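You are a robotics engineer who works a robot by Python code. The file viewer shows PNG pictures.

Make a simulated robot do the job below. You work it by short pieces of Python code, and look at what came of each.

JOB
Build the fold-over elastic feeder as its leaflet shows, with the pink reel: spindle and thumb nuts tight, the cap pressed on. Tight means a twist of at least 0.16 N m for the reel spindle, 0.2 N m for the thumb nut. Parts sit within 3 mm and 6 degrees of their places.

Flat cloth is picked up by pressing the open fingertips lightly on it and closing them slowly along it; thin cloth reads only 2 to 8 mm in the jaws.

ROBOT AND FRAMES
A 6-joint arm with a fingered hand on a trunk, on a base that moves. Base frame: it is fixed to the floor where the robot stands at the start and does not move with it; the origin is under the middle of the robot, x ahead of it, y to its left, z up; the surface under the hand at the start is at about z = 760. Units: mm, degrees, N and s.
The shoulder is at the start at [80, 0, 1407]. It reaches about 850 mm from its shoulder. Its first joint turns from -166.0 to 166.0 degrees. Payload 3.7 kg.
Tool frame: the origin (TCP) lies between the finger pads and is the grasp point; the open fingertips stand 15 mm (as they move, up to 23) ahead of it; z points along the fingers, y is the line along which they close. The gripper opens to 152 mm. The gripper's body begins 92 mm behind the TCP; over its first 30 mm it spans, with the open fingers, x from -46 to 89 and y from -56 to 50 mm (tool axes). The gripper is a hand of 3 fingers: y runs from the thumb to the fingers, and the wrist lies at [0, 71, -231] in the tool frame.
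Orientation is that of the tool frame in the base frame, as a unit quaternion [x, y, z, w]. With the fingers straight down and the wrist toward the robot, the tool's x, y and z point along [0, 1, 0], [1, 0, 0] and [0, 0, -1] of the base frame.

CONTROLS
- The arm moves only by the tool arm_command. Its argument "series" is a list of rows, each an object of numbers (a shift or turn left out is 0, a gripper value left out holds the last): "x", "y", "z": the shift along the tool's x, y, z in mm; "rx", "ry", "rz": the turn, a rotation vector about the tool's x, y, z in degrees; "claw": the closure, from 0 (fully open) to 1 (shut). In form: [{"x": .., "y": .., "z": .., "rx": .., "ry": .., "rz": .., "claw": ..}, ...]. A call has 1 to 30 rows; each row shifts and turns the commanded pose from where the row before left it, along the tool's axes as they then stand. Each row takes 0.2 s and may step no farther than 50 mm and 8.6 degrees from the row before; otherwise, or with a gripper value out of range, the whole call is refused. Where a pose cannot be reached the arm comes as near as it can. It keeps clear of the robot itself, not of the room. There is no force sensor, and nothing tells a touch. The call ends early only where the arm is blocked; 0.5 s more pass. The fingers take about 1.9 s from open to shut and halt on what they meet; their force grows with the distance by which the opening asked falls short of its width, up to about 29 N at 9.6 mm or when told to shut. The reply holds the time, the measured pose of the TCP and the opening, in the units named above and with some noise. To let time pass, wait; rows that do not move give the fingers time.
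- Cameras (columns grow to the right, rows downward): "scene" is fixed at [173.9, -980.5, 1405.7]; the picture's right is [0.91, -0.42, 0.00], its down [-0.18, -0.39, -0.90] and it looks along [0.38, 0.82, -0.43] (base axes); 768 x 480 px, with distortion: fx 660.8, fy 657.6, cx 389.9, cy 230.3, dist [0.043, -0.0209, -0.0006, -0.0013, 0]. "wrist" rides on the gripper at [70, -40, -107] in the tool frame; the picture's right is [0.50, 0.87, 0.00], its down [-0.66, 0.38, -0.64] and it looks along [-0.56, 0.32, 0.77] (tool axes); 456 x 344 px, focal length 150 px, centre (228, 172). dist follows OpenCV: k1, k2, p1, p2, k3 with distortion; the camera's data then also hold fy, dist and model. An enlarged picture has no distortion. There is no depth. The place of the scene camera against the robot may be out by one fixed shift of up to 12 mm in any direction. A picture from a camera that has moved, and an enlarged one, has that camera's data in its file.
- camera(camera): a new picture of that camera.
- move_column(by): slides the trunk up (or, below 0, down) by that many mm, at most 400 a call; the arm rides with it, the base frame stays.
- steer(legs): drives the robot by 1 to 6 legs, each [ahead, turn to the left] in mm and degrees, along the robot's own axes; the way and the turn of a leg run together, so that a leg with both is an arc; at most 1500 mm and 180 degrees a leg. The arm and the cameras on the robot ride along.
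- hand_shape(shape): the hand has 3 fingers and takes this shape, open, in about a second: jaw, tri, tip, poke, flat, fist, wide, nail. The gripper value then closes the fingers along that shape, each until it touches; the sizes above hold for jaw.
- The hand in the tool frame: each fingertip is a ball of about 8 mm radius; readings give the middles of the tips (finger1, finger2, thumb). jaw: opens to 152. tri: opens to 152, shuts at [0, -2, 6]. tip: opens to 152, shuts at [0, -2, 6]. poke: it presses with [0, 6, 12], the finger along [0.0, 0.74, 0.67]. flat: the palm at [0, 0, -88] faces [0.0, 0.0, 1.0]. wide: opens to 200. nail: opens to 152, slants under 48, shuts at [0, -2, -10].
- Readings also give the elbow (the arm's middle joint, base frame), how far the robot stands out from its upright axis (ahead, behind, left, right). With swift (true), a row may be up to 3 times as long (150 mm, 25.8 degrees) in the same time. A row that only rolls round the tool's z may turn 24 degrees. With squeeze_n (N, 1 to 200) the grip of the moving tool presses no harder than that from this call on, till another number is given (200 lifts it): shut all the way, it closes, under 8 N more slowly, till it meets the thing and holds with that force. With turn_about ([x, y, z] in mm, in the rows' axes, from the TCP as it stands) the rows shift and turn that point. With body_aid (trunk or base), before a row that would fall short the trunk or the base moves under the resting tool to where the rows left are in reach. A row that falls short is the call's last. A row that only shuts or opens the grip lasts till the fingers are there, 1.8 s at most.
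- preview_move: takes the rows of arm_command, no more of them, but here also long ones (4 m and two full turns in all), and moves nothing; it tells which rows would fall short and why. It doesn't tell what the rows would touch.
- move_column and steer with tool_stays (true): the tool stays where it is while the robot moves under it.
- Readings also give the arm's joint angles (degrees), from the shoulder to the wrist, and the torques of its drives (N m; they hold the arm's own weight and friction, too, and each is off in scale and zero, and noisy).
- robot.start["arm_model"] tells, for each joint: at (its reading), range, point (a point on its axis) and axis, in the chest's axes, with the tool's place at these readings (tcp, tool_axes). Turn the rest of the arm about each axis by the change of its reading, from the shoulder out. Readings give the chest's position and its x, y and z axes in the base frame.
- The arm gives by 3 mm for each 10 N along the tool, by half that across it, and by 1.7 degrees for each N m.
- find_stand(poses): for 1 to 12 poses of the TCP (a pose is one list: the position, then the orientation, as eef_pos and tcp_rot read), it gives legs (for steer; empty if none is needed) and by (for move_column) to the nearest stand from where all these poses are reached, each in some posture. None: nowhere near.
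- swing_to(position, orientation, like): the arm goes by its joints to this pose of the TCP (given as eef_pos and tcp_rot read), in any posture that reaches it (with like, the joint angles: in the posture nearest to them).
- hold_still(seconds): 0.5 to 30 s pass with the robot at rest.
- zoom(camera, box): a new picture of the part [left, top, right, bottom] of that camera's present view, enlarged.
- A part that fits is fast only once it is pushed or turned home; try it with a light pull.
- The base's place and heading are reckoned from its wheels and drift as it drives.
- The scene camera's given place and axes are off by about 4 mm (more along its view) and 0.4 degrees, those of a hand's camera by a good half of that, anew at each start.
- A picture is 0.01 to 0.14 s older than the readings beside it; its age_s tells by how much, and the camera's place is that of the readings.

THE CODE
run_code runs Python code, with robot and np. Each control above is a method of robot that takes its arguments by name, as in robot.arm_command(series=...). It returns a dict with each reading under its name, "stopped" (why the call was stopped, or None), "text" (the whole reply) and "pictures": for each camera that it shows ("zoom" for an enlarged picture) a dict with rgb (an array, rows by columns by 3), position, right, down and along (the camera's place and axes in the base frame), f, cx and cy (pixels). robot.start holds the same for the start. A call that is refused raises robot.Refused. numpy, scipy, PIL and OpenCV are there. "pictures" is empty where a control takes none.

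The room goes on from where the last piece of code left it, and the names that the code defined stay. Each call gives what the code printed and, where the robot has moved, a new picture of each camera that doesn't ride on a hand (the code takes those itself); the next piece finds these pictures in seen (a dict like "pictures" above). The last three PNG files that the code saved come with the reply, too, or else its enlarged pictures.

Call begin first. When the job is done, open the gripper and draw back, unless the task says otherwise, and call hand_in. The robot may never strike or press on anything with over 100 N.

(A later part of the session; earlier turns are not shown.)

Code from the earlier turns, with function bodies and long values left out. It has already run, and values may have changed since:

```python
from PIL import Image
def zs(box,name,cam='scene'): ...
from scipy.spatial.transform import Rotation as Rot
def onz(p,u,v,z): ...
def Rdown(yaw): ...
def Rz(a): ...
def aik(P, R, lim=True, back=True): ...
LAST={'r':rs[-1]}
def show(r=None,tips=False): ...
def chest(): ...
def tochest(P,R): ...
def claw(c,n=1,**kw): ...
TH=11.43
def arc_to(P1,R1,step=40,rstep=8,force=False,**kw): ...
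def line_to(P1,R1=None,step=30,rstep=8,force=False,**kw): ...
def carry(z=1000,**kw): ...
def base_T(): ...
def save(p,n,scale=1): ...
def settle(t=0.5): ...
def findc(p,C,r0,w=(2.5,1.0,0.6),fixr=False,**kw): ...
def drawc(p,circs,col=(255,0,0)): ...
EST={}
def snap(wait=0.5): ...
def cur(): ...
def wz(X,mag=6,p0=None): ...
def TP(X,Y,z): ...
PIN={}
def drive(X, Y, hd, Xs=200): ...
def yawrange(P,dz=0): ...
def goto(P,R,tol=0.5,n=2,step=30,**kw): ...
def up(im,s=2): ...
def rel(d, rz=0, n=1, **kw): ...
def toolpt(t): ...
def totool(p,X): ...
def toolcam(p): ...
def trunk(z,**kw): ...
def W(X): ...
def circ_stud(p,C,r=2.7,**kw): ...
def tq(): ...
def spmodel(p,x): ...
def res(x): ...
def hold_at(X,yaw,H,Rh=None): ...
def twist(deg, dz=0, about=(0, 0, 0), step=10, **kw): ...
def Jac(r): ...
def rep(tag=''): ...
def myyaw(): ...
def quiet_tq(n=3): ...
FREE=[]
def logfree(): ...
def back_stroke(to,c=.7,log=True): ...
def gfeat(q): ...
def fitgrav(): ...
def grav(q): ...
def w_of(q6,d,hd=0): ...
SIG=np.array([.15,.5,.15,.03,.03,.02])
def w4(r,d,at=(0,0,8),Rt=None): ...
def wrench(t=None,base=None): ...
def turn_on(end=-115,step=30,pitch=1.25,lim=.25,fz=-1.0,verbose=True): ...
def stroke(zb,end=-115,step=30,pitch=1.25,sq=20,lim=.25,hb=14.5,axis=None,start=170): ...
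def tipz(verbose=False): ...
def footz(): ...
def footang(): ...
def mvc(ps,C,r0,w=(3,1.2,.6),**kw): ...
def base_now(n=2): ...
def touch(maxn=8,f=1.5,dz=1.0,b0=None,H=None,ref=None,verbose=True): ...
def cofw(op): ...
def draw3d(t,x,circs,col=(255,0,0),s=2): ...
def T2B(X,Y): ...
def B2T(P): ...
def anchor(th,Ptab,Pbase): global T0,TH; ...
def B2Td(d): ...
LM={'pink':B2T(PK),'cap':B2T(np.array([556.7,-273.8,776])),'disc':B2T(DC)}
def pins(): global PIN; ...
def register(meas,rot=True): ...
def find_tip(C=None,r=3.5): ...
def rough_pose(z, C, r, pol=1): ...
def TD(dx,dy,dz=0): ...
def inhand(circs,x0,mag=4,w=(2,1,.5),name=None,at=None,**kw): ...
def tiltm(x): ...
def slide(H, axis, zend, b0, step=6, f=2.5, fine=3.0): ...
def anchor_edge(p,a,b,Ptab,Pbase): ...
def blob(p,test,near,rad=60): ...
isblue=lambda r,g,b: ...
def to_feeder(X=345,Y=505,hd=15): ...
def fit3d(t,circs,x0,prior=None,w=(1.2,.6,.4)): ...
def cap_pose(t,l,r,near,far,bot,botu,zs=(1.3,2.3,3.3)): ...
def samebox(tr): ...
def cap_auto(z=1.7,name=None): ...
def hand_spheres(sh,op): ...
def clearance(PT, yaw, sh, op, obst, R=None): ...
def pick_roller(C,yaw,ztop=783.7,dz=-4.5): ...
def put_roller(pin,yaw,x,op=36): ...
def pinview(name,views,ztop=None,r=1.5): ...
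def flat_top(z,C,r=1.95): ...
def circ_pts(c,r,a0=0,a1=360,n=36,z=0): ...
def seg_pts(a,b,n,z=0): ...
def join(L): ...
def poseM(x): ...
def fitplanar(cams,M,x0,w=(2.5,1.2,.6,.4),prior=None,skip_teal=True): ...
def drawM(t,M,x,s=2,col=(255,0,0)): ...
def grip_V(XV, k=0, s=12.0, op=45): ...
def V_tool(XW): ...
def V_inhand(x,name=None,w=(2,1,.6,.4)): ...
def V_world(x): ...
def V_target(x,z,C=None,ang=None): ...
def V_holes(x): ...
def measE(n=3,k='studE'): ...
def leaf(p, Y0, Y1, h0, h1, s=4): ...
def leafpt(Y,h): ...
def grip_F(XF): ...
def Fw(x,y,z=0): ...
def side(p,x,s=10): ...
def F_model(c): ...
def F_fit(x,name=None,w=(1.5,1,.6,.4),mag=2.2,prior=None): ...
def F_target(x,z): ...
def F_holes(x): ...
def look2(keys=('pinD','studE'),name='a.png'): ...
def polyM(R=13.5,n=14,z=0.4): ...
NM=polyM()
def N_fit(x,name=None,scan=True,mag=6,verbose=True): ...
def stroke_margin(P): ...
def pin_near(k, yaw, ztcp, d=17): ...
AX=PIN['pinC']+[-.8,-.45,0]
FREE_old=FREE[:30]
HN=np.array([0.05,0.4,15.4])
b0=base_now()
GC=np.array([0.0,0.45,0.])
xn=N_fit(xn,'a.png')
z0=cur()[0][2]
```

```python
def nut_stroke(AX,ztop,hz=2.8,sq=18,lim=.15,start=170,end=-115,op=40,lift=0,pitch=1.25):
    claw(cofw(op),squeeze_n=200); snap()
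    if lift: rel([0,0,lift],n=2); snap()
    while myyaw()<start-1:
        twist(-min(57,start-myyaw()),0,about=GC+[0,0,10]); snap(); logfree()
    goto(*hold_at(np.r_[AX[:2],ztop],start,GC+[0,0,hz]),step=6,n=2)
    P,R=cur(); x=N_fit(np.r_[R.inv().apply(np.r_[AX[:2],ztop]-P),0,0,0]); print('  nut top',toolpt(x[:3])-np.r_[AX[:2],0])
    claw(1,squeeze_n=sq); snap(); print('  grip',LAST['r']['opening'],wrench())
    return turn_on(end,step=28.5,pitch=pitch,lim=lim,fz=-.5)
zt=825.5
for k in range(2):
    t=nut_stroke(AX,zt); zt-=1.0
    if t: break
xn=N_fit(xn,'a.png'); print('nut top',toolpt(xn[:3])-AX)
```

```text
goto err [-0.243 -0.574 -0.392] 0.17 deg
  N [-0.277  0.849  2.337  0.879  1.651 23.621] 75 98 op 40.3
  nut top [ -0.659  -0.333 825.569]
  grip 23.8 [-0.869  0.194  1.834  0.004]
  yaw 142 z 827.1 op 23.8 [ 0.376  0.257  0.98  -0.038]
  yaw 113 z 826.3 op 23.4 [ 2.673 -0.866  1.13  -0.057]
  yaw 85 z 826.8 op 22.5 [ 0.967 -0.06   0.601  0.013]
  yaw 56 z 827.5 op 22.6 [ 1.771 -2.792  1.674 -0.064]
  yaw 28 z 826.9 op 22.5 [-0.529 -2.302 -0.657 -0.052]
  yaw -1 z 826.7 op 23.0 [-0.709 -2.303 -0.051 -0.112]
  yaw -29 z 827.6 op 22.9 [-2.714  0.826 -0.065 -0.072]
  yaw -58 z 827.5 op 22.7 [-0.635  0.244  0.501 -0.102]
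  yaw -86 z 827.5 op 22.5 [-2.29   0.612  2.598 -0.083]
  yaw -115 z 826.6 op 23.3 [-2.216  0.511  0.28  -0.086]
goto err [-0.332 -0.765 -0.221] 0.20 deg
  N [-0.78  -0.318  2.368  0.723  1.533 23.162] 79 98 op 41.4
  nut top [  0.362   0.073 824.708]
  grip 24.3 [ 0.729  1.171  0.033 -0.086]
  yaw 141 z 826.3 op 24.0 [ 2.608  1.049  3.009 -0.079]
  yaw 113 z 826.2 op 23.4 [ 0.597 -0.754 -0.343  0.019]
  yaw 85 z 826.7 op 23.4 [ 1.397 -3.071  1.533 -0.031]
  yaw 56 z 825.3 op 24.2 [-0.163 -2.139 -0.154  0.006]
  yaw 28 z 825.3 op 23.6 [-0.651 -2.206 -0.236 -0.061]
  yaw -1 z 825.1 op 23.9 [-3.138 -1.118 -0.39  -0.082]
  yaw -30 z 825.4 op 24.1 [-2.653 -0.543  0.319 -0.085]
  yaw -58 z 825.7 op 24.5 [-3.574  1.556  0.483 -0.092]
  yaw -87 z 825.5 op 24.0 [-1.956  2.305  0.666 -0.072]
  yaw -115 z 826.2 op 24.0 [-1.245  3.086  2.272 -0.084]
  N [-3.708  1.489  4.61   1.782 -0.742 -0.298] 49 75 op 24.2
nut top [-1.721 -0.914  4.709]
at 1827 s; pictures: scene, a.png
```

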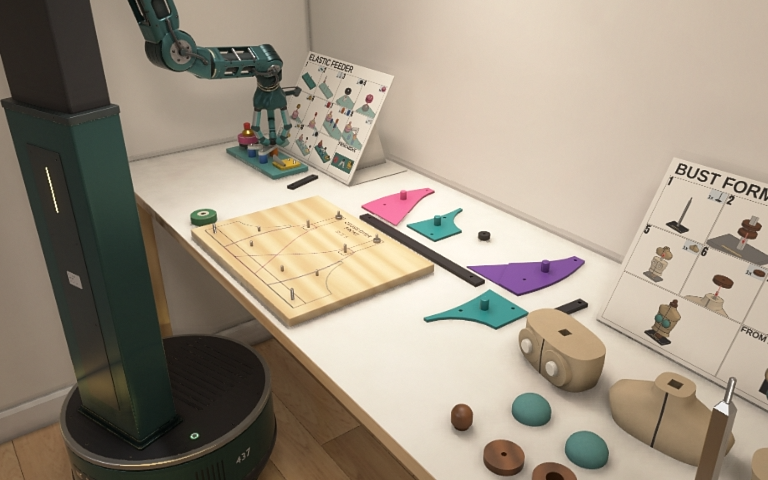

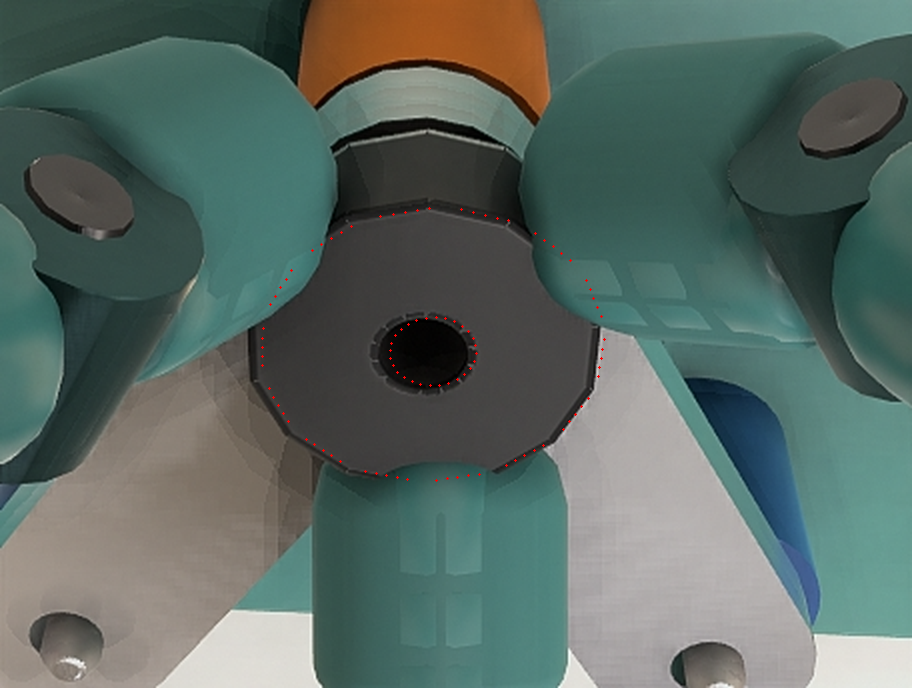

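```python
def N_find(ztool,name=None,verbose=True):
    # robust: start from several offsets, keep the best
    t=toolcam(wz(toolpt([0,0,ztool]),6)); best=None
    for dx,dy in ((0,0),(1.5,0),(-1.5,0),(0,1.5),(0,-1.5),(-1.2,-1.2),(1.2,1.2),(-1.2,1.2),(1.2,-1.2)):
        for a in (0,8.6,17.2):
            r=fitplanar([t],NM,np.r_[dx,dy,ztool,0,0,a],w=(1.0,.5,.35),prior=lambda x:np.r_[x[3:5]*.15,(x[2]-ztool)*.15])
            if best is None or r[1]>best[1]: best=r
    x,n,N=best
    if verbose: print('  N',x,n,N,'op',LAST['r']['opening'])
    if name: save(drawM(t,NM,x),name)
    return x
def turn2(c,end,step=28.5,pitch=1.25,lim=.15,fz=-.5):
    while myyaw()>end+1:
        a=min(step,myyaw()-end); twist(a,pitch*a/360,about=np.r_[c[:2],10]); snap(); w=wrench()
        print('  yaw %.0f z %.1f op %.1f'%(myyaw(),cur()[0][2],LAST['r']['opening']),w)
        if -w[3]>lim: print('TIGHT?'); return True
        d=np.r_[np.where(np.abs(w[:2])>1.5,-np.clip(w[:2]*.25,-.8,.8),0), -np.clip((w[2]-fz)*.3,-1,1) if abs(w[2]-fz)>2 else 0]
        if np.abs(d).max()>0: rel(d)
    return False
def regrip(AX,ztop,hz=2.8,sq=18,start=170,op=40,lift=0):
    claw(cofw(op),squeeze_n=200); snap()
    if lift: rel([0,0,lift],n=2); snap()
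    while myyaw()<start-1:
        twist(-min(57,start-myyaw()),0,about=[0,.4,10]); snap(); logfree()
    goto(*hold_at(np.r_[AX[:2],ztop],start,[0,.4,hz]),step=6,n=3,tol=.6)
    P,R=cur(); x=N_find(P[2]-ztop); print('  nut top',toolpt(x[:3])-np.r_[AX[:2],0],'free',wrench())
    claw(1,squeeze_n=sq); snap(); x=N_find(x[2]); print('  grip',LAST['r']['opening'],wrench())
    return x
x=N_find(2.5,'b.png')
x=regrip(AX,823.7); t=turn2(x,-115); x=N_find(x[2],'a.png')
```

```text
N [-1.995 -0.402  1.072  0.565  2.337 -1.43 ] 59 76 op 24.2
goto err [1.235 0.434 0.603] 0.45 deg
  N [ 0.319  1.294  1.973  0.261  1.939 -0.912] 76 98 op 41.4
  nut top [  0.386   0.045 825.12 ] free [-0.194  0.02   0.04   0.014]
  N [-0.152  1.167  2.028  0.083  1.435 23.58 ] 72 82 op 19.9
  grip 19.9 [-0.595 -1.38   1.554  0.086]
  yaw 142 z 825.4 op 20.3 [-2.507 -1.044  2.101  0.05 ]
  yaw 113 z 825.8 op 20.8 [ 0.054 -1.748  1.442  0.076]
  yaw 85 z 824.4 op 21.0 [-2.342  0.988  1.658  0.023]
  yaw 56 z 824.9 op 21.1 [0.423 2.111 1.566 0.022]
  yaw 28 z 824.5 op 21.0 [0.603 0.715 0.154 0.06 ]
  yaw -1 z 824.6 op 21.2 [ 0.239 -0.104 -0.25   0.031]
  yaw -29 z 825.2 op 20.9 [ 0.246  0.075 -0.292  0.065]
  yaw -58 z 825.2 op 20.9 [ 2.214 -1.345 -1.286  0.032]
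  yaw -86 z 824.6 op 21.0 [ 1.795 -1.422 -0.179  0.053]
  yaw -115 z 824.3 op 20.9 [ 1.983 -1.375 -1.009  0.083]
  N [ 0.009  1.212  1.419 -0.575  2.142 18.951] 64 79 op 20.9
at 1869 s; pictures: scene, b.png, a.png
```

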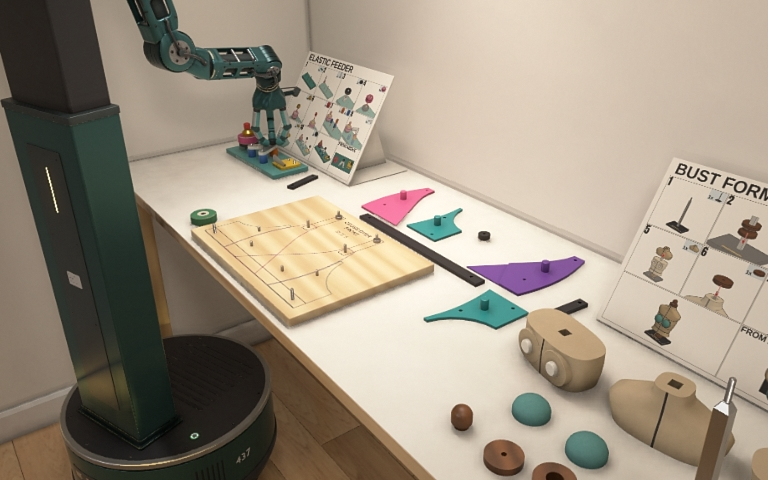

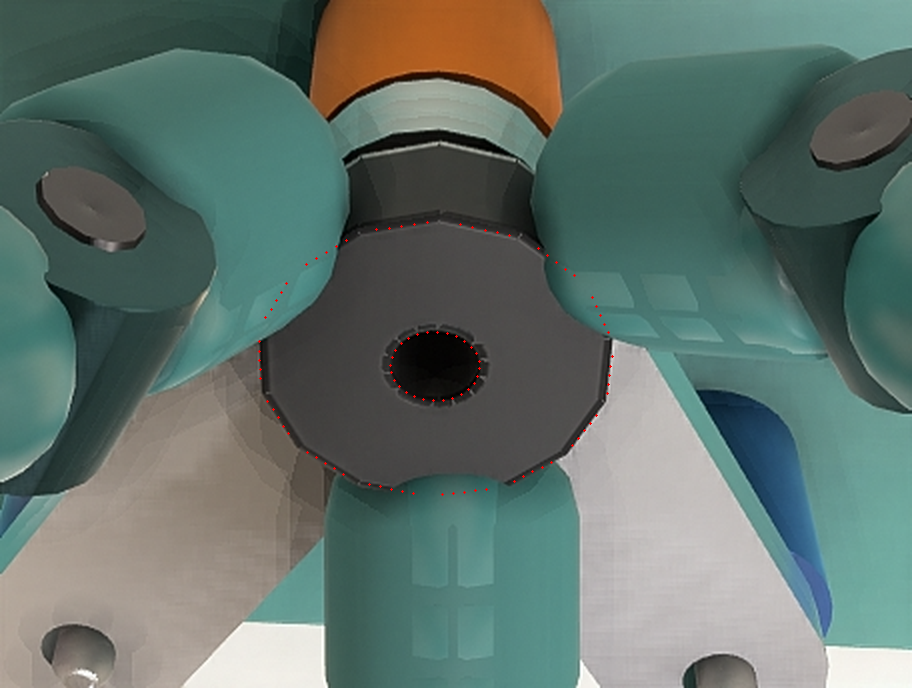

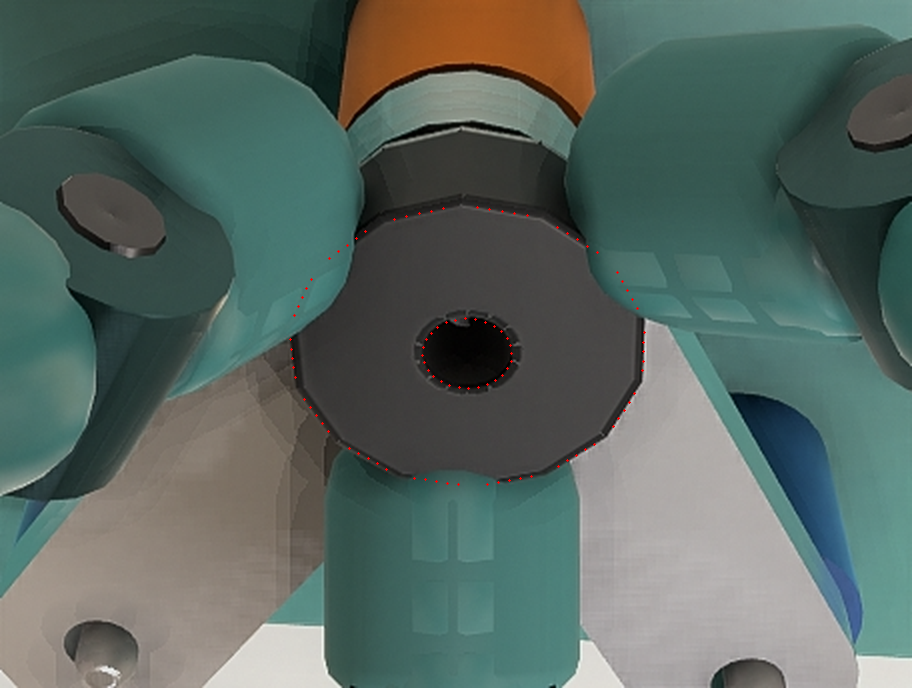

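```python
x=regrip(AX,823.0); t=turn2(x,-115); x=N_find(x[2],'a.png'); print(toolpt(x[:3]))
zs([258,135,288,160],'b.png')
```

```text
goto err [ 0.511 -0.696  0.565] 0.14 deg
  N [-0.629  0.921  3.333  0.594  1.978 20.799] 80 98 op 40.7
  nut top [ -0.064  -0.107 823.033] free [-0.086  0.114 -0.103 -0.002]
  N [-0.603  1.189  3.324  0.592  1.59  21.066] 70 75 op 20.8
  grip 20.8 [-0.51  -0.278  0.411  0.008]
  yaw 142 z 826.5 op 20.3 [-2.231 -0.599  0.022  0.008]
  yaw 113 z 826.9 op 20.3 [-0.118 -2.099  1.351  0.114]
  yaw 85 z 825.6 op 20.6 [-0.8   -1.847 -0.378  0.051]
  yaw 56 z 826.9 op 20.6 [-0.71   0.345  1.622  0.033]
  yaw 28 z 825.8 op 20.5 [-0.401  0.177 -0.246  0.034]
  yaw -1 z 826.1 op 20.5 [-0.037  0.054 -0.305  0.038]
  yaw -29 z 826.0 op 20.2 [0.722 2.392 0.151 0.031]
  yaw -58 z 825.9 op 20.5 [-0.864  0.175 -0.203 -0.014]
  yaw -86 z 825.7 op 20.4 [-0.217 -0.033  0.031  0.025]
  yaw -115 z 825.3 op 20.0 [-0.382  0.476  0.05   0.009]
  N [-0.453  1.247  3.296 -0.03   2.256 20.438] 59 73 op 20.0
[605.3   812.348 822.022]
at 1910 s; pictures: scene, a.png, b.png
```

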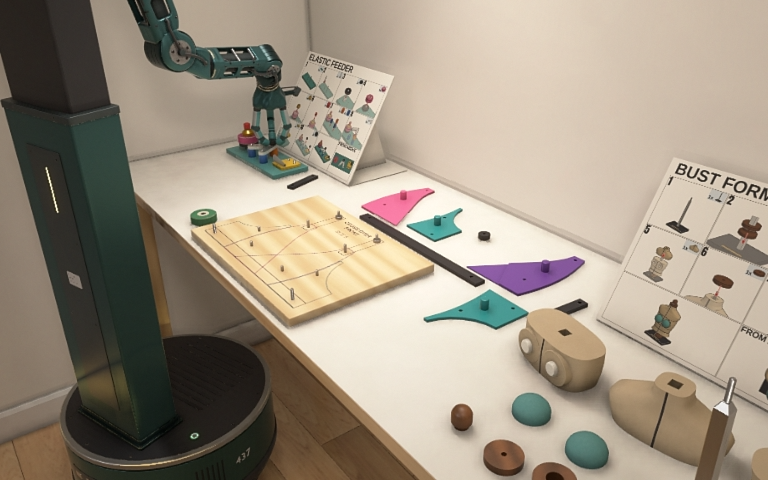

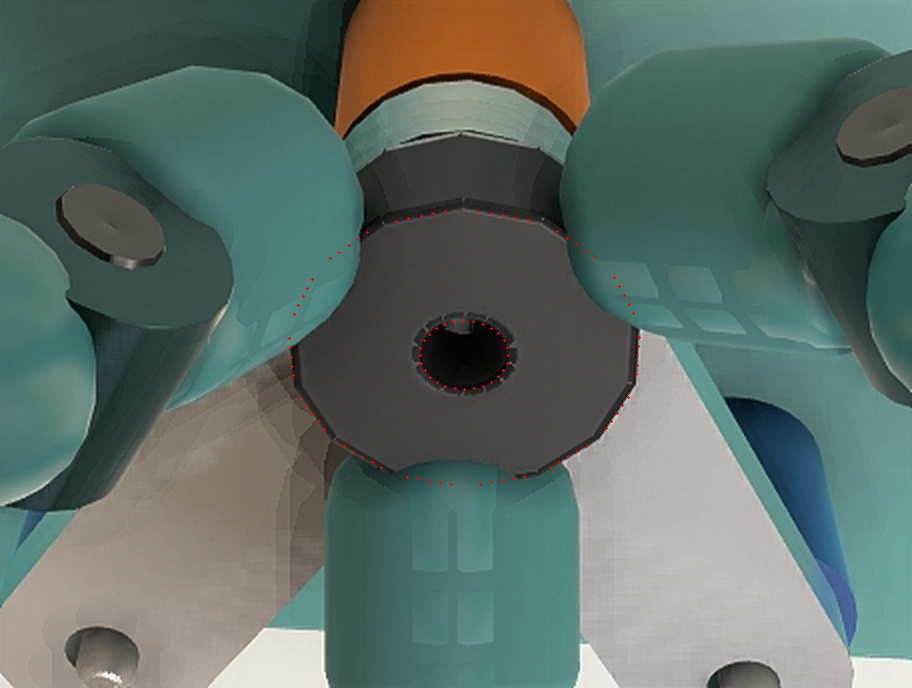

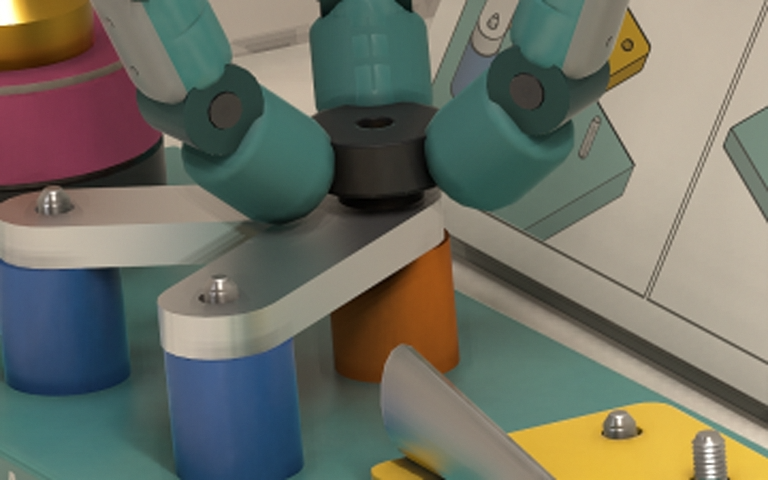

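```python
x=regrip(AX,822.0,hz=3.0,sq=200); t=turn2(x,-115,step=19,lim=.16); x=N_find(x[2],'a.png'); print(toolpt(x[:3]))
```

```text
goto err [-0.37  -0.686  0.351] 0.20 deg
  N [-0.521  0.092  3.039  0.515  1.914 22.107] 77 98 op 41.7
  nut top [ -0.107  -0.139 822.312] free [-0.005  0.053 -0.369 -0.002]
  N [-0.566  0.358  2.655  0.536  1.56  -4.016] 65 74 op 23.9
  grip 23.9 [-0.151 -0.471  1.915 -0.009]
  yaw 151 z 824.9 op 24.1 [-0.69  -1.848  3.42  -0.09 ]
  yaw 132 z 823.9 op 24.8 [-0.434 -1.686  0.726 -0.269]
TIGHT?
  N [ 0.013 -0.173  1.992  1.085  0.575 12.417] 63 71 op 24.8
[605.983 812.07  821.94 ]
at 1933 s; pictures: scene, a.png
```

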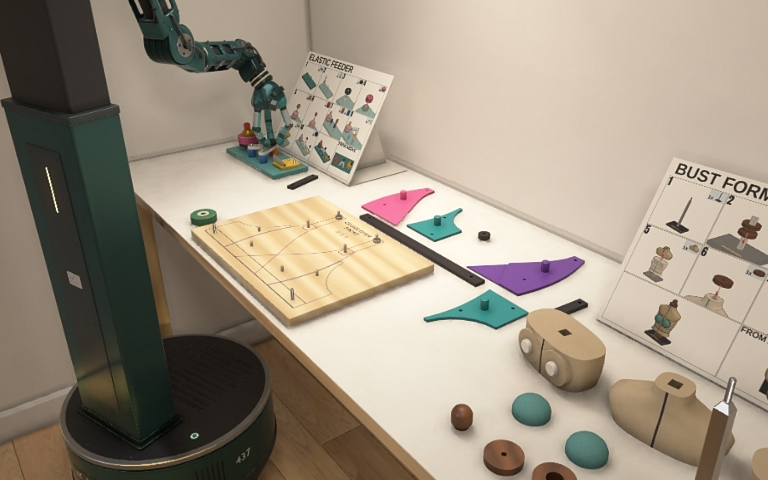

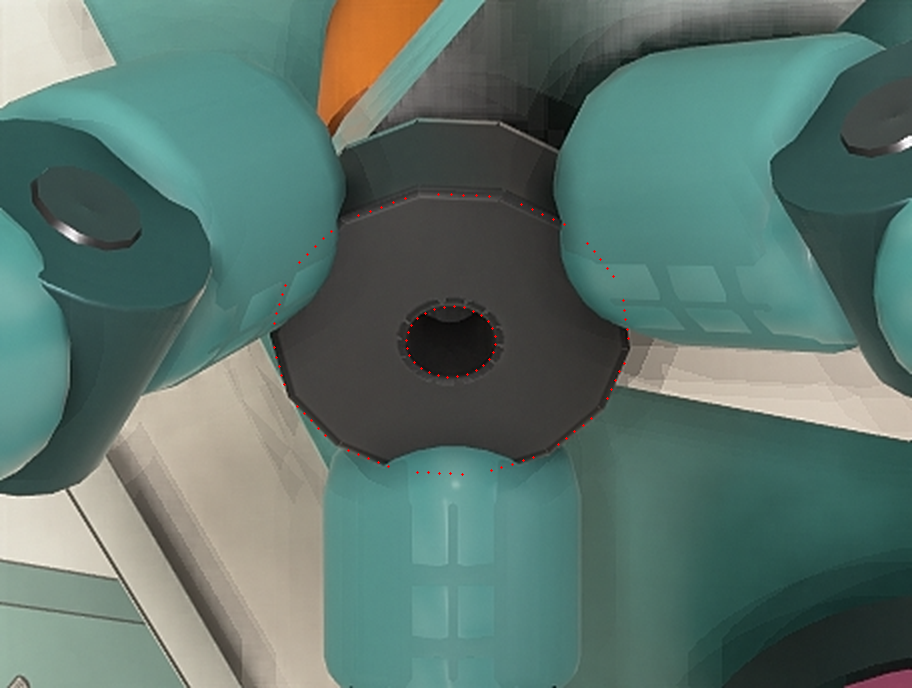

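```python
def nut_world(x):
    P,R=cur(); u=R.apply(poseM(x)[:,0]); return (np.degrees(np.arctan2(u[1],u[0])))%(360/14)
def meas_tw(n=3):
    t=quiet_tq(n); snap(0); return wrench(t)
def N_track(x,da=0):
    t=toolcam(wz(toolpt([0,0,x[2]]),6)); best=None
    for a in (0,-4,-8,4):
        z0=x[2]; r=fitplanar([t],NM,np.r_[x[:3],0,0,x[5]+a],w=(1.0,.5,.35),prior=lambda x:np.r_[x[3:5]*.15,(x[2]-z0)*.15])
        if best is None or r[1]>best[1]: best=r
    return best[0]
print(myyaw(),meas_tw(),nut_world(x),x[5])
for i in range(4):
    twist(5,0,about=np.r_[x[:2],10]); snap(); w=meas_tw(2); x=N_track(x); print('%.1f'%myyaw(),w,'nut %.1f in tool %.1f'%(nut_world(x),x[5]),x[:3],LAST['r']['opening'])
    if -w[3]>.38: break
zs([258,135,288,160],'b.png')
```

```text
132.31623992628977 [-0.353 -1.951 -0.191 -0.282] 19.375961277657595 12.417490018513902
127.1 [ 2.483 -1.295 -0.376 -0.279] nut 18.9 in tool 7.7 [-2.453 -0.162  2.955] 23.9
122.6 [ 2.814 -0.744 -0.64  -0.461] nut 20.0 in tool 2.1 [-1.866 -1.039  2.002] 24.3
at 1939 s; pictures: scene, b.png
```

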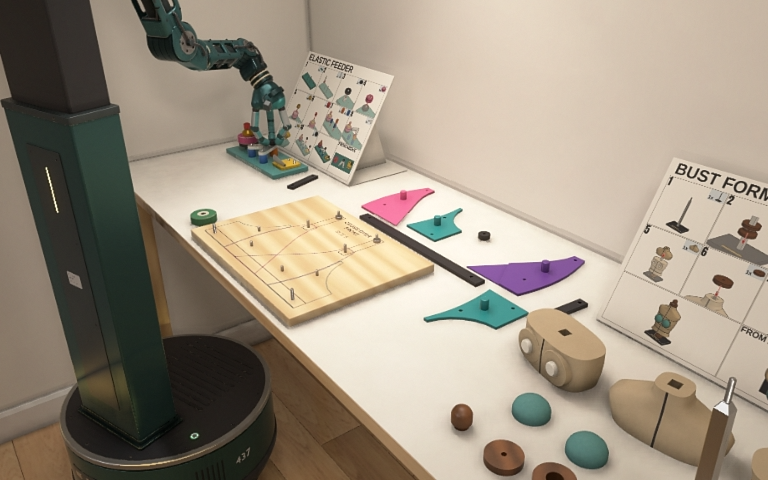

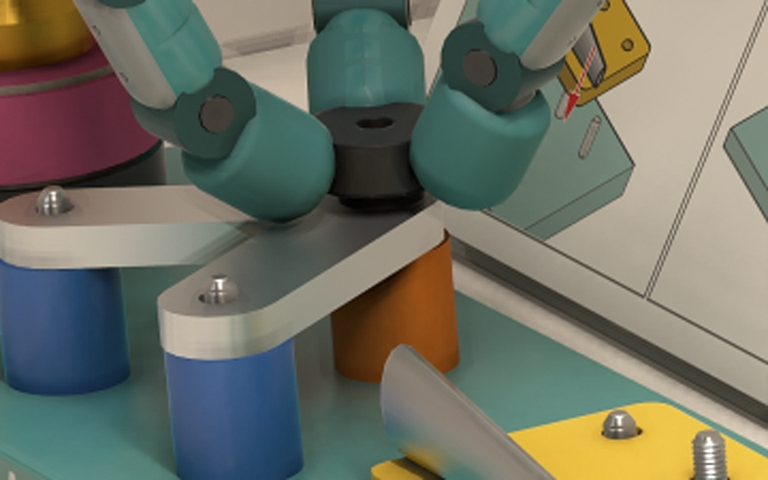

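```python
def w6(t,base=None,at=(0,0,6)):
    r=LAST['r']; d=t-grav(r['joint angles'])-(0 if base is None else base); J=Jac(r); off=Rot.from_quat(r['tcp_rot']).apply(at)/1000
    B=np.eye(6); B[3:,:3]=np.array([np.cross(off,e) for e in np.eye(3)]).T
    A=(J.T@B)/SIG[:,None]; 
    Pm=np.diag([1/8,1/8,1/8,1/.15,1/.15,1/3.])
    H=A.T@A+Pm.T@Pm; return np.linalg.solve(H,A.T@(d/SIG)),np.sqrt(np.diag(np.linalg.inv(H))),d
print(SIG); t=quiet_tq(8); snap(0); a,s,d=w6(t); print(a,s,d); print(w4(LAST['r'],d))
print(np.round(Jac(LAST['r'])[5],2))
twist(-4,0,about=np.r_[x[:2],10]); claw(cofw(40)); snap(); t0=quiet_tq(8); snap(0); a0,s,d0=w6(t0); print('open',a0,d0)
xo=N_find(2.5,'a.png'); print(nut_world(xo),toolpt(xo[:3])-np.r_[AX[:2],0])
```

```text
[0.15 0.5  0.15 0.03 0.03 0.02]
[ 2.199 -0.356 -0.938 -0.161 -0.142 -0.451] [0.511 0.481 0.597 0.125 0.111 0.048] [ 0.886  0.785  0.044 -0.524 -0.07   0.452]
(array([ 2.633, -0.908, -0.543, -0.437]), array([0.173, 0.136, 0.527, 0.023]), array([ 2.571, -0.43 ,  1.296,  0.794,  0.202, -0.438]))
[-1.    0.    0.   -0.15  0.64 -0.76]
open [-0.022  0.036  0.009 -0.015 -0.009  0.015] [-0.042  0.054 -0.01  -0.011  0.008 -0.014]
  N [-0.912  0.012  1.668  0.845  1.214  4.865] 84 98 op 39.2
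20.484272161838064 [  0.236  -0.634 823.511]
at 1950 s; pictures: scene, a.png
```

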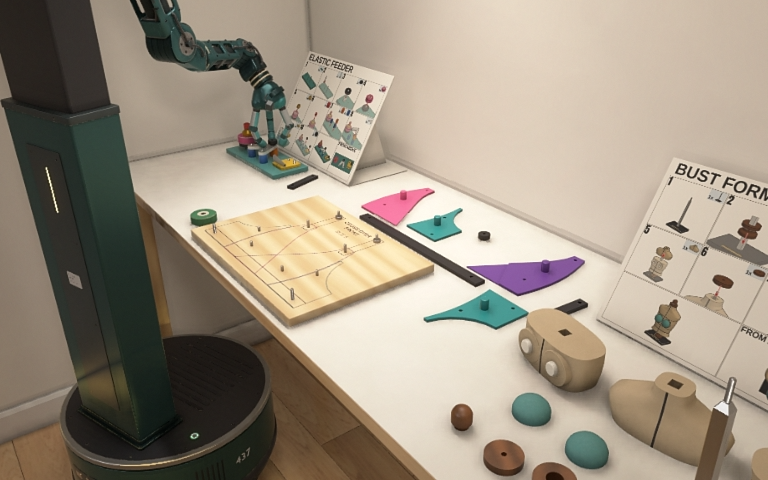

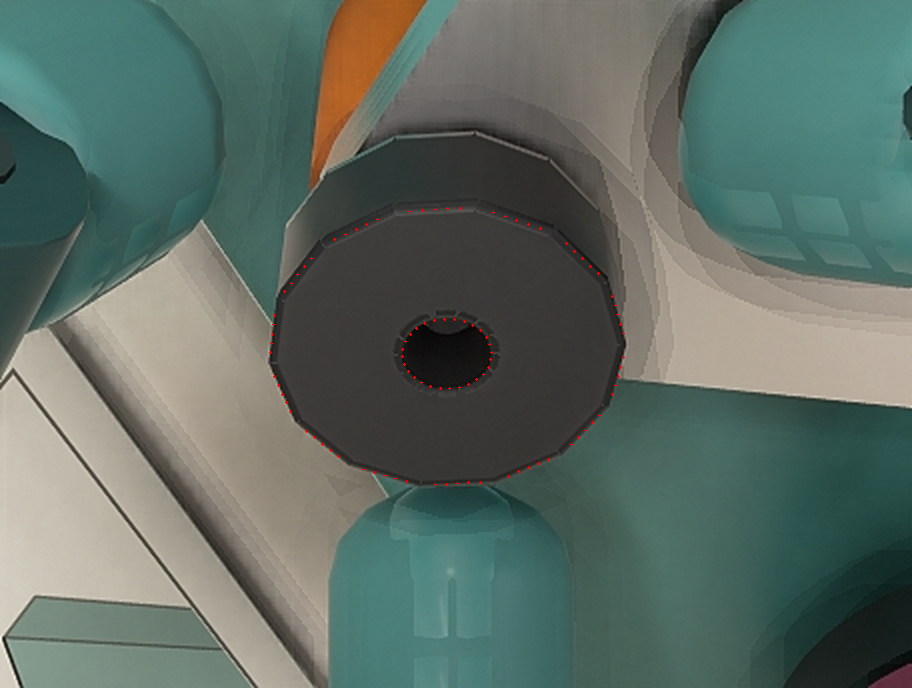

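```python
def tight_check(AX,ztop,hz,start,steps=6,da=3.5,lim=.34,op=40):
    goto(*hold_at(np.r_[AX[:2],ztop],start,[-.3,.3,hz]),step=6,n=3,tol=.6)
    base=base_now(4); P,R=cur(); x=N_find(P[2]-ztop); print('  z',P[2],'nut %.1f'%nut_world(x))
    claw(1,squeeze_n=200); snap(); x=N_track(x); print('  grip',LAST['r']['opening'],w6(quiet_tq(2),base)[0])
    for i in range(steps):
        twist(da,0,about=np.r_[x[:2],8]); snap(); t=quiet_tq(3); snap(0); a=w6(t,base)[0]; x=N_track(x)
        print('  %.1f'%myyaw(),a,'nut %.1f'%nut_world(x),'z %.1f'%cur()[0][2],LAST['r']['opening'])
        if -a[5]>lim: break
    return x
x=tight_check(AX,822.0,3.8,128)
zs([258,135,288,160],'b.png')
```

```text
goto err [-0.325 -0.039  0.139] 0.22 deg
  N [-0.529 -0.41   3.449  1.432  0.433  6.97 ] 81 98 op 39.2
  z 825.9397134959604 nut 20.4
  grip 21.1 [ 1.132  1.467  0.729 -0.053  0.059 -0.016]
  125.0 [ 1.283  0.641  1.997 -0.068  0.017 -0.147] nut 20.1 z 825.0 21.0
  121.7 [ 0.403  0.38   2.036 -0.041  0.013 -0.348] nut 20.3 z 825.7 20.4
at 1962 s; pictures: scene, b.png
```

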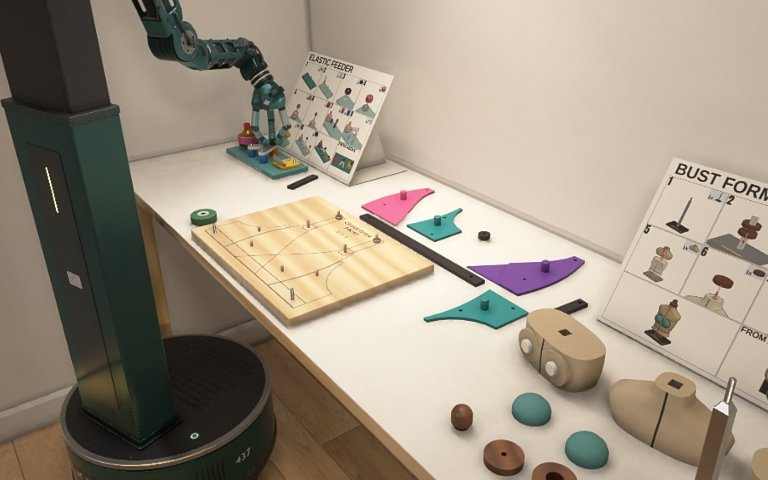

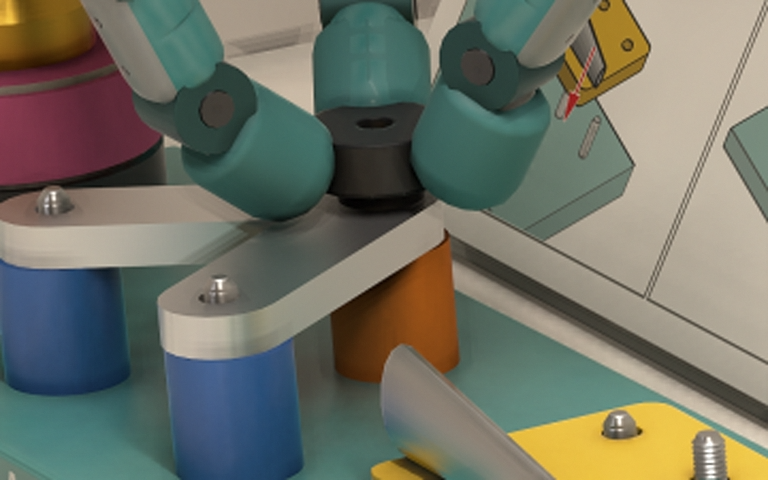

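```python
claw(cofw(42),squeeze_n=200); snap(); xo=N_find(3.5); print(nut_world(xo))
P,R=cur(); line_to(np.r_[P[:2],860],R,step=12); arc_to(TP(700,560,900),TH+120,step=30); carry(z=985); snap(); show()
zs([225,120,315,180],'b.png')
drive(355,-90,0,Xs=170); snap(); show()
```

```text
N [-0.881 -0.521  3.866  1.506  0.175 -0.426] 84 98 op 42.8
20.877074146542455
t 1969.1 P [590.6 459.  984.3] yaw 104.4 zax [-0.001 -0.004 -1.   ] open 42.8 q [49.1, 1.8, 118.8, -34.8, -97.1, -130.7] base [230.7, 553.5, 34.7] chz 1452.3
base [359.251 -92.77    2.205]
t 1982.6 P [ 721.8 -206.6  984.7] yaw 87.3 zax [-0.006 -0.004 -1.   ] open 42.8 q [49.1, 1.8, 118.7, -34.8, -97.0, -130.7] base [405.3, -8.5, 17.4] chz 1452.1
at 1983 s; pictures: scene, b.png
```

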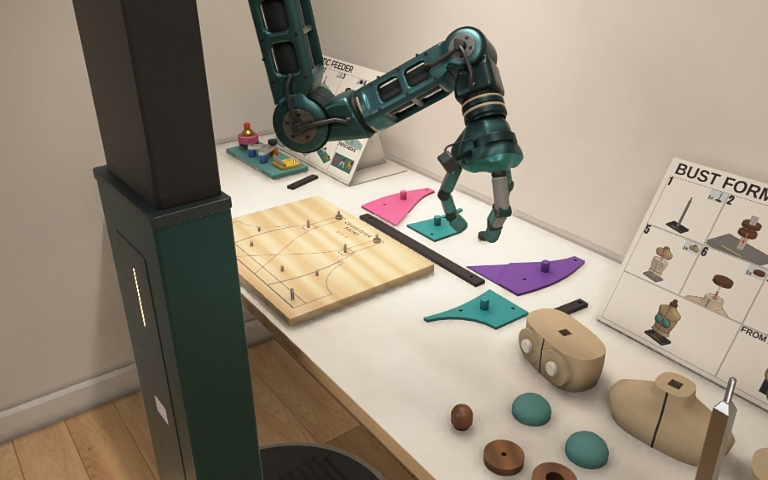

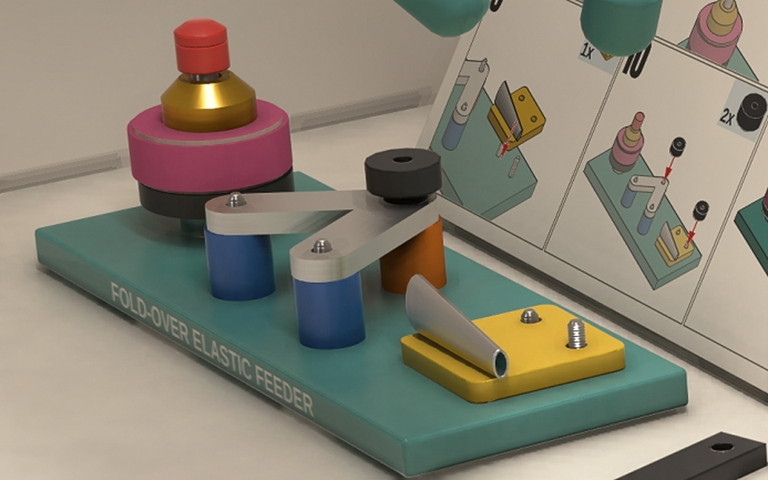

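```python
N2=TP(*LM['nut2'])
arc_to(TP(800,-90,930),TH+120,step=30); trunk(1400,tool_stays=True); snap(); print(yawrange(N2+[0,0,2]),yawrange(N2+[0,0,60]))
arc_to(N2+[0,15,70],TH+130,step=25); snap(); show()
za=wz(N2,4); Image.fromarray(up(drawc(za,[(N2,13.2),(N2,3.3)]),2)).save('a.png'); Image.fromarray(up(EST['p']['rgb'],2)).save('b.png')
```

```text
[(-170, -95), (100, 175)] [(-170, -55), (60, 175)]
t 1989.9 P [919.5 169.6 843.7] yaw 145.3 zax [-0.003 -0.004 -1.   ] open 42.8 q [-9.4, 22.9, 69.2, -36.1, -74.0, -113.9] base [405.3, -8.5, 17.4] chz 1401.1
at 1990 s; pictures: scene, a.png, b.png
```

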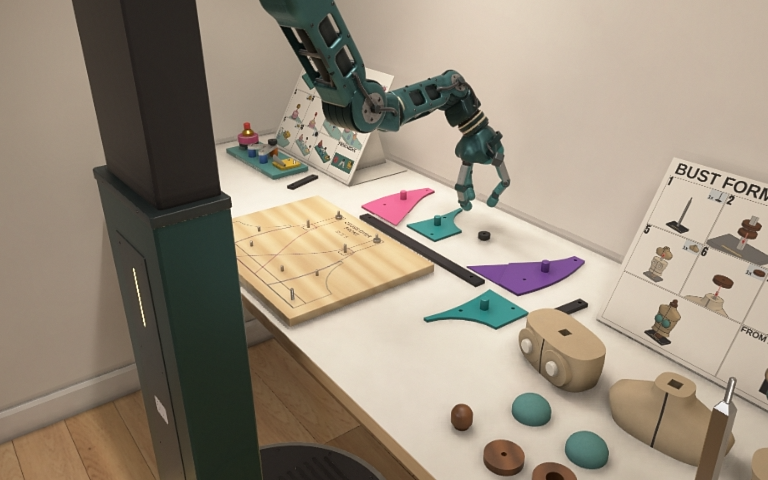

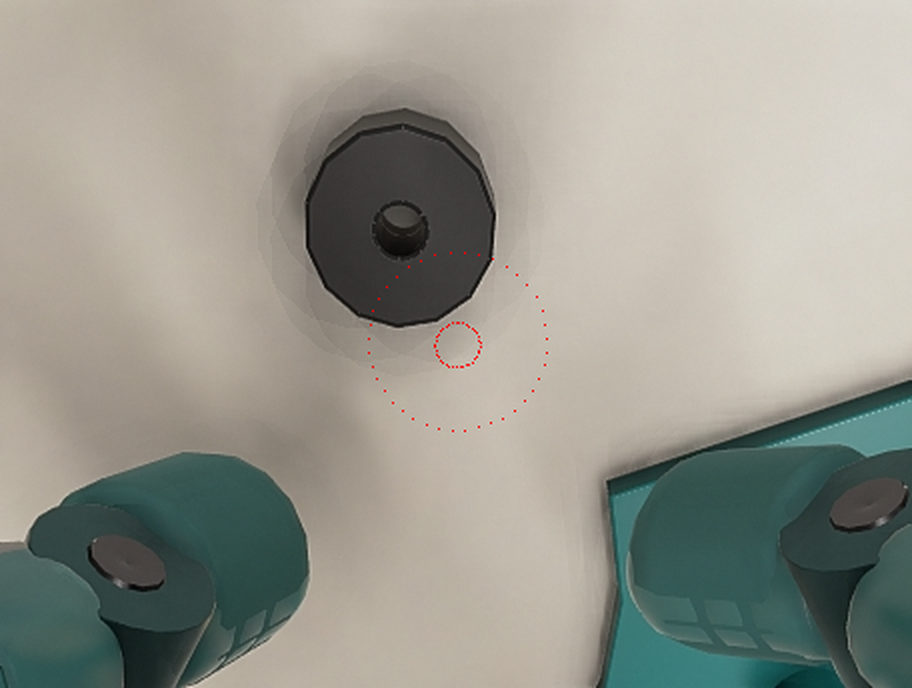

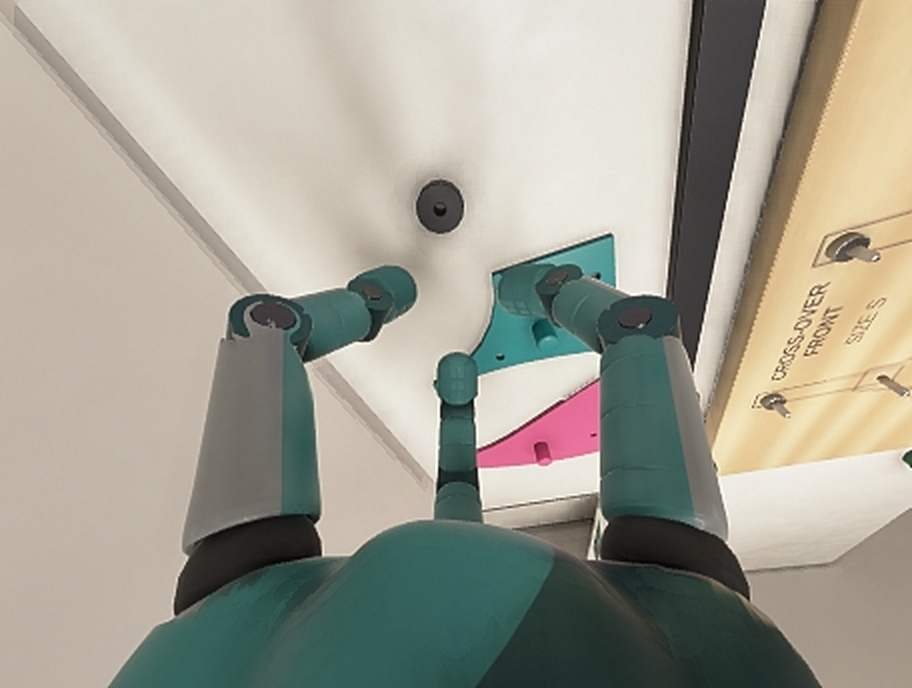

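```python
N2o=N2.copy(); N2=onz(za,401/2,229/2,773.8); print(N2-N2o)
goto(*hold_at(np.r_[N2[:2],800],130,[0,.4,0]),step=15)
P,R=cur(); x=N_fit(np.r_[R.inv().apply(N2-P),0,0,0]); zb=wz(N2,5); f2=findc(zb,N2,13.2,w=(1.5,.7,.5)); print(f2['C']-N2,f2['r'],f2['n']); N2=f2['C']
goto(*hold_at(np.r_[N2[:2],781],130,[0,.4,0]),step=8); b0=base_now(); x=N_find(cur()[0][2]-773.8)
hit,_=touch(9,f=1.2,b0=b0); zt=cur()[0][2]
rel([0,0,2.0]); snap(); print(cur()[0],wrench(tq()-b0)); xn0=N_find(cur()[0][2]-773.8,'b.png')
```

```text
[  6.509 -16.887  -0.186]
goto err [ 0.786 -0.318  0.022] 0.19 deg
  N [ 0.133  1.185 25.534  0.464  0.706 25.573] 74 98 op 42.8
[-0.033 -0.129  0.   ] 13.3352306763075 56
goto err [-0.4    0.121 -0.783] 0.50 deg
  N [-0.212  0.169  6.104 -0.43   0.441 -0.566] 83 98 op 42.8
   down 0 [926.683 136.683 779.914] [-0.175 -0.022  0.355  0.008]
   down 1 [926.77  137.247 778.013] [-0.052 -0.088  0.042  0.031]
   down 2 [926.681 136.216 776.803] [-0.125 -0.002  0.029  0.037]
   down 3 [926.582 136.472 775.461] [ 0.193 -0.151 -0.228 -0.011]
   down 4 [926.856 136.738 775.278] [ 0.157 -0.07  -1.494  0.022]
[926.605 136.618 776.309] [-0.026 -0.042  0.08   0.004]
  N [-0.265  0.084  2.082 -0.29   1.323 24.932] 81 98 op 43.0
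at 2002 s; pictures: scene, b.png
```

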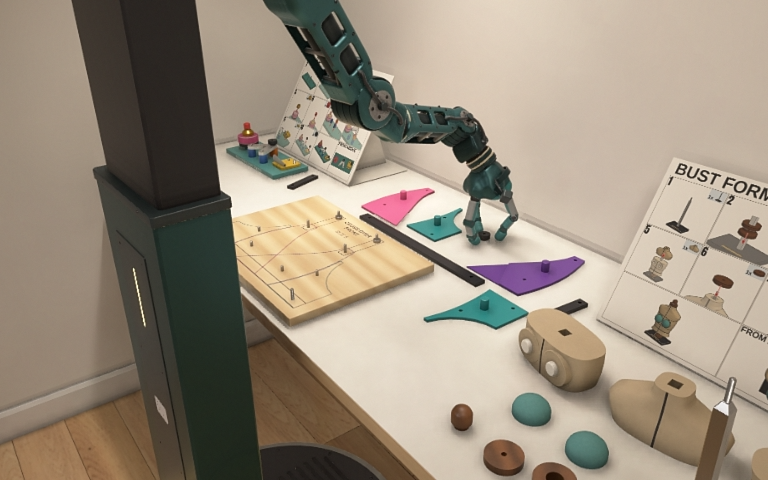

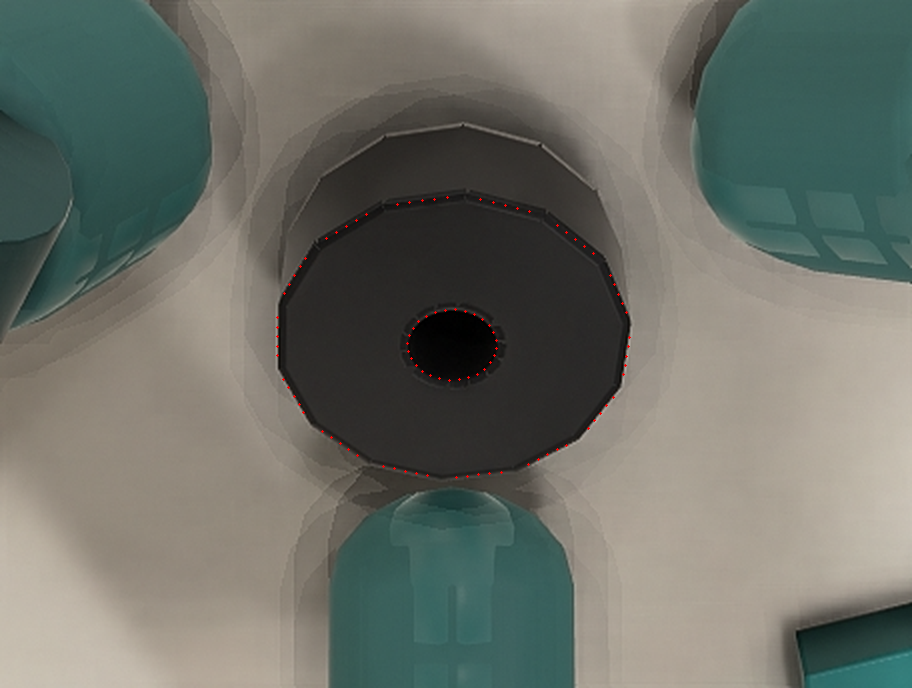

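```python
claw(1,squeeze_n=8); snap(); xn=N_track(xn0); print(xn,LAST['r']['opening'])
claw(1,squeeze_n=14); snap(); xn=N_track(xn); print(xn,LAST['r']['opening'])
rel([0,0,7],n=2); snap(); xn=N_track(xn); print(xn); settle(5); snap(0); xn=N_find(xn[2],'a.png'); show(tips=True)
def margin_T(bx,by,hd,tz,PT):
    # stroke margins for a base at table (bx,by,hd), chest height tz
    c,A=chest(); b=base_T(); q=Rz(b[2]-hd)@(np.array(PT)-[bx,by,0]); P=TP(q[0]+b[0],q[1]+b[1],PT[2]-(tz-c[2]))
    q4=[];q6=[];q2=[];q7=[]
    for yaw in range(-120,171,10):
        s=[q for q in aik(*tochest(P,Rdown(TH+yaw+b[2]-hd)),back=False) if q[5]<0]
        if not s: return None
        q=s[0]; q4.append(q[3]); q6.append(q[5]); q2.append(q[1]); q7.append(abs(q[6]))
    return round(min(q4)),round(min(q6)),round(min(q2)),round(max(q7))
for bx,by,hd in ((338,385,19),(330,385,19),(338,420,15),(338,350,22)):
    print(bx,by,hd,[(tz,margin_T(bx,by,hd,tz,(772.3,534.6,802))) for tz in (1405,1415,1425,1435,1445)])
```

```text
[-0.288  0.827  2.374 -0.802  2.768 25.785] 22.8
[-0.624  0.626  2.164 -0.843  2.798 25.199] 22.4
[-0.62   0.607  2.184 -1.073  2.454 25.465]
  N [-0.519  0.739  2.111 -0.676  2.059 25.177] 66 77 op 22.4
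t 2011.4 P [926.2 136.6 784.4] yaw 145.2 zax [ 0.006 -0.008 -1.   ] open 22.4 q [-5.2, 24.1, 53.7, -39.3, -59.9, -107.6] base [405.3, -8.5, 17.4] chz 1401.1
   tips [[16.2, 9.2, 4.7], [-17.0, 9.9, 5.0], [0.2, -18.1, 6.1]] tq [-1.33, 11.33, 0.75, 3.12, -0.43, 0.12, -0.11]
338 385 19 [(1405, None), (1415, (40, -112, 4, 137)), (1425, (33, -108, 5, 135)), (1435, (24, -103, 5, 134)), (1445, None)]
330 385 19 [(1405, (40, -114, 5, 138)), (1415, (34, -110, 6, 137)), (1425, (25, -105, 6, 136)), (1435, None), (1445, None)]
338 420 15 [(1405, None), (1415, (46, -115, 2, 142)), (1425, (41, -111, 2, 141)), (1435, (34, -107, 3, 140)), (1445, (25, -102, 3, 139))]
338 350 22 [(1405, (37, -112, 7, 133)), (1415, (30, -107, 7, 131)), (1425, None), (1435, None), (1445, None)]
at 2011 s; pictures: scene, a.png
```

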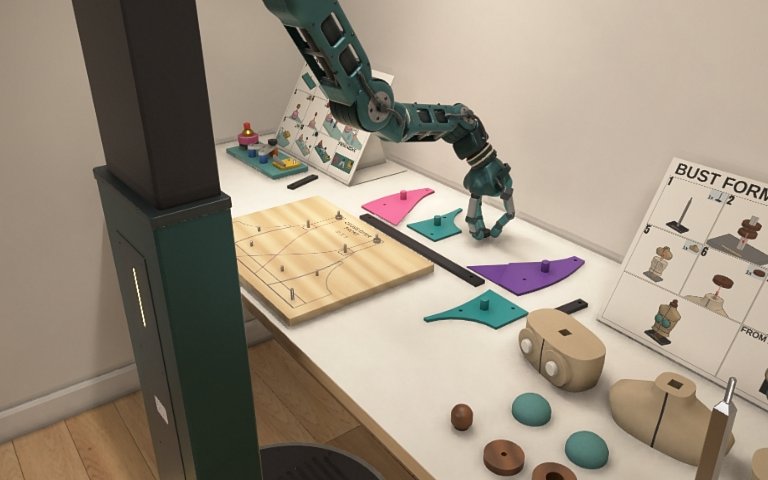

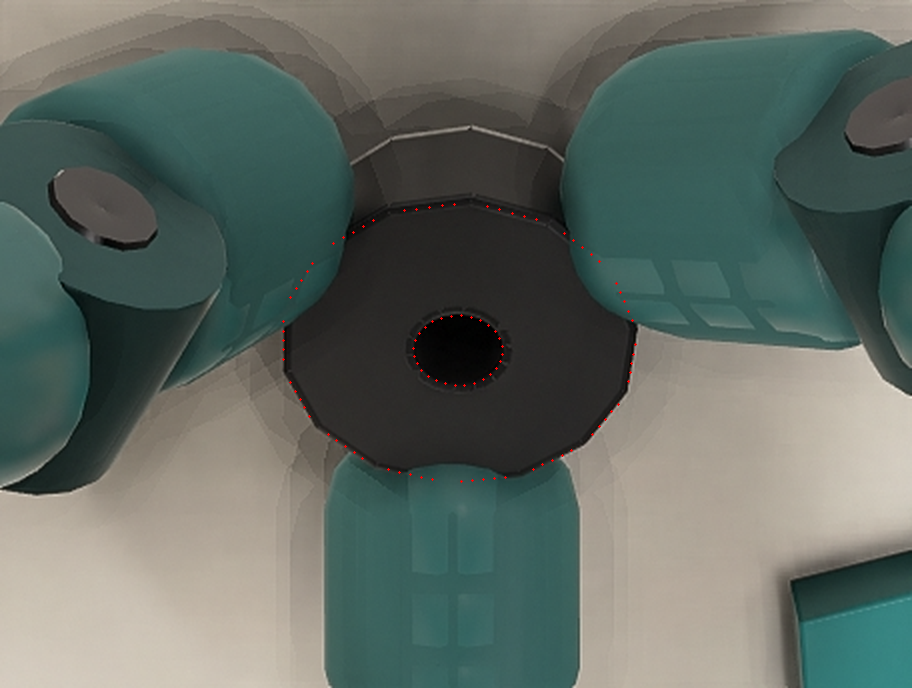

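```python
P,R=cur(); line_to(np.r_[P[:2],830],R,step=12); arc_to(TP(800,-100,915),TH+120,step=22); trunk(1450); snap(); carry(z=975,step=25); snap(); show(); xn=N_find(xn[2])
drive(300,385,18,Xs=170); snap(); show(); xn=N_find(xn[2])
arc_to(TP(690,520,905),TH+120,step=25); snap(); show()
p=EST['p']; im=drawc(p,[(PIN[k],2) for k in ('pinA','pinB','pinC','pinD','studE')]); Image.fromarray(up(im,2)).save('b.png')
```

```text
t 2020.3 P [ 723.8 -206.8  975.1] yaw 87.6 zax [-0.002  0.    -1.   ] open 22.7 q [49.1, 1.6, 118.4, -34.5, -96.4, -130.6] base [405.3, -8.5, 17.4] chz 1445.9
  N [-0.399  0.807  2.091  0.113  1.936 -0.968] 64 77 op 22.7
base [300.723 386.113  12.105]
t 2034.7 P [569.3 296.6 976.1] yaw 97.5 zax [-0.004 -0.    -1.   ] open 23.5 q [49.3, 1.6, 118.4, -34.3, -96.4, -130.7] base [223.2, 438.3, 27.3] chz 1447.1
  N [-0.809  0.653  2.029 -0.614  0.68  25.251] 65 75 op 23.5
t 2039.3 P [564.4 668.7 903.8] yaw 134.9 zax [ 0.002  0.001 -1.   ] open 23.6 q [-20.7, 5.2, 98.0, -41.0, -101.9, -96.3] base [223.2, 438.3, 27.3] chz 1447.2
at 2039 s; pictures: scene, b.png
```

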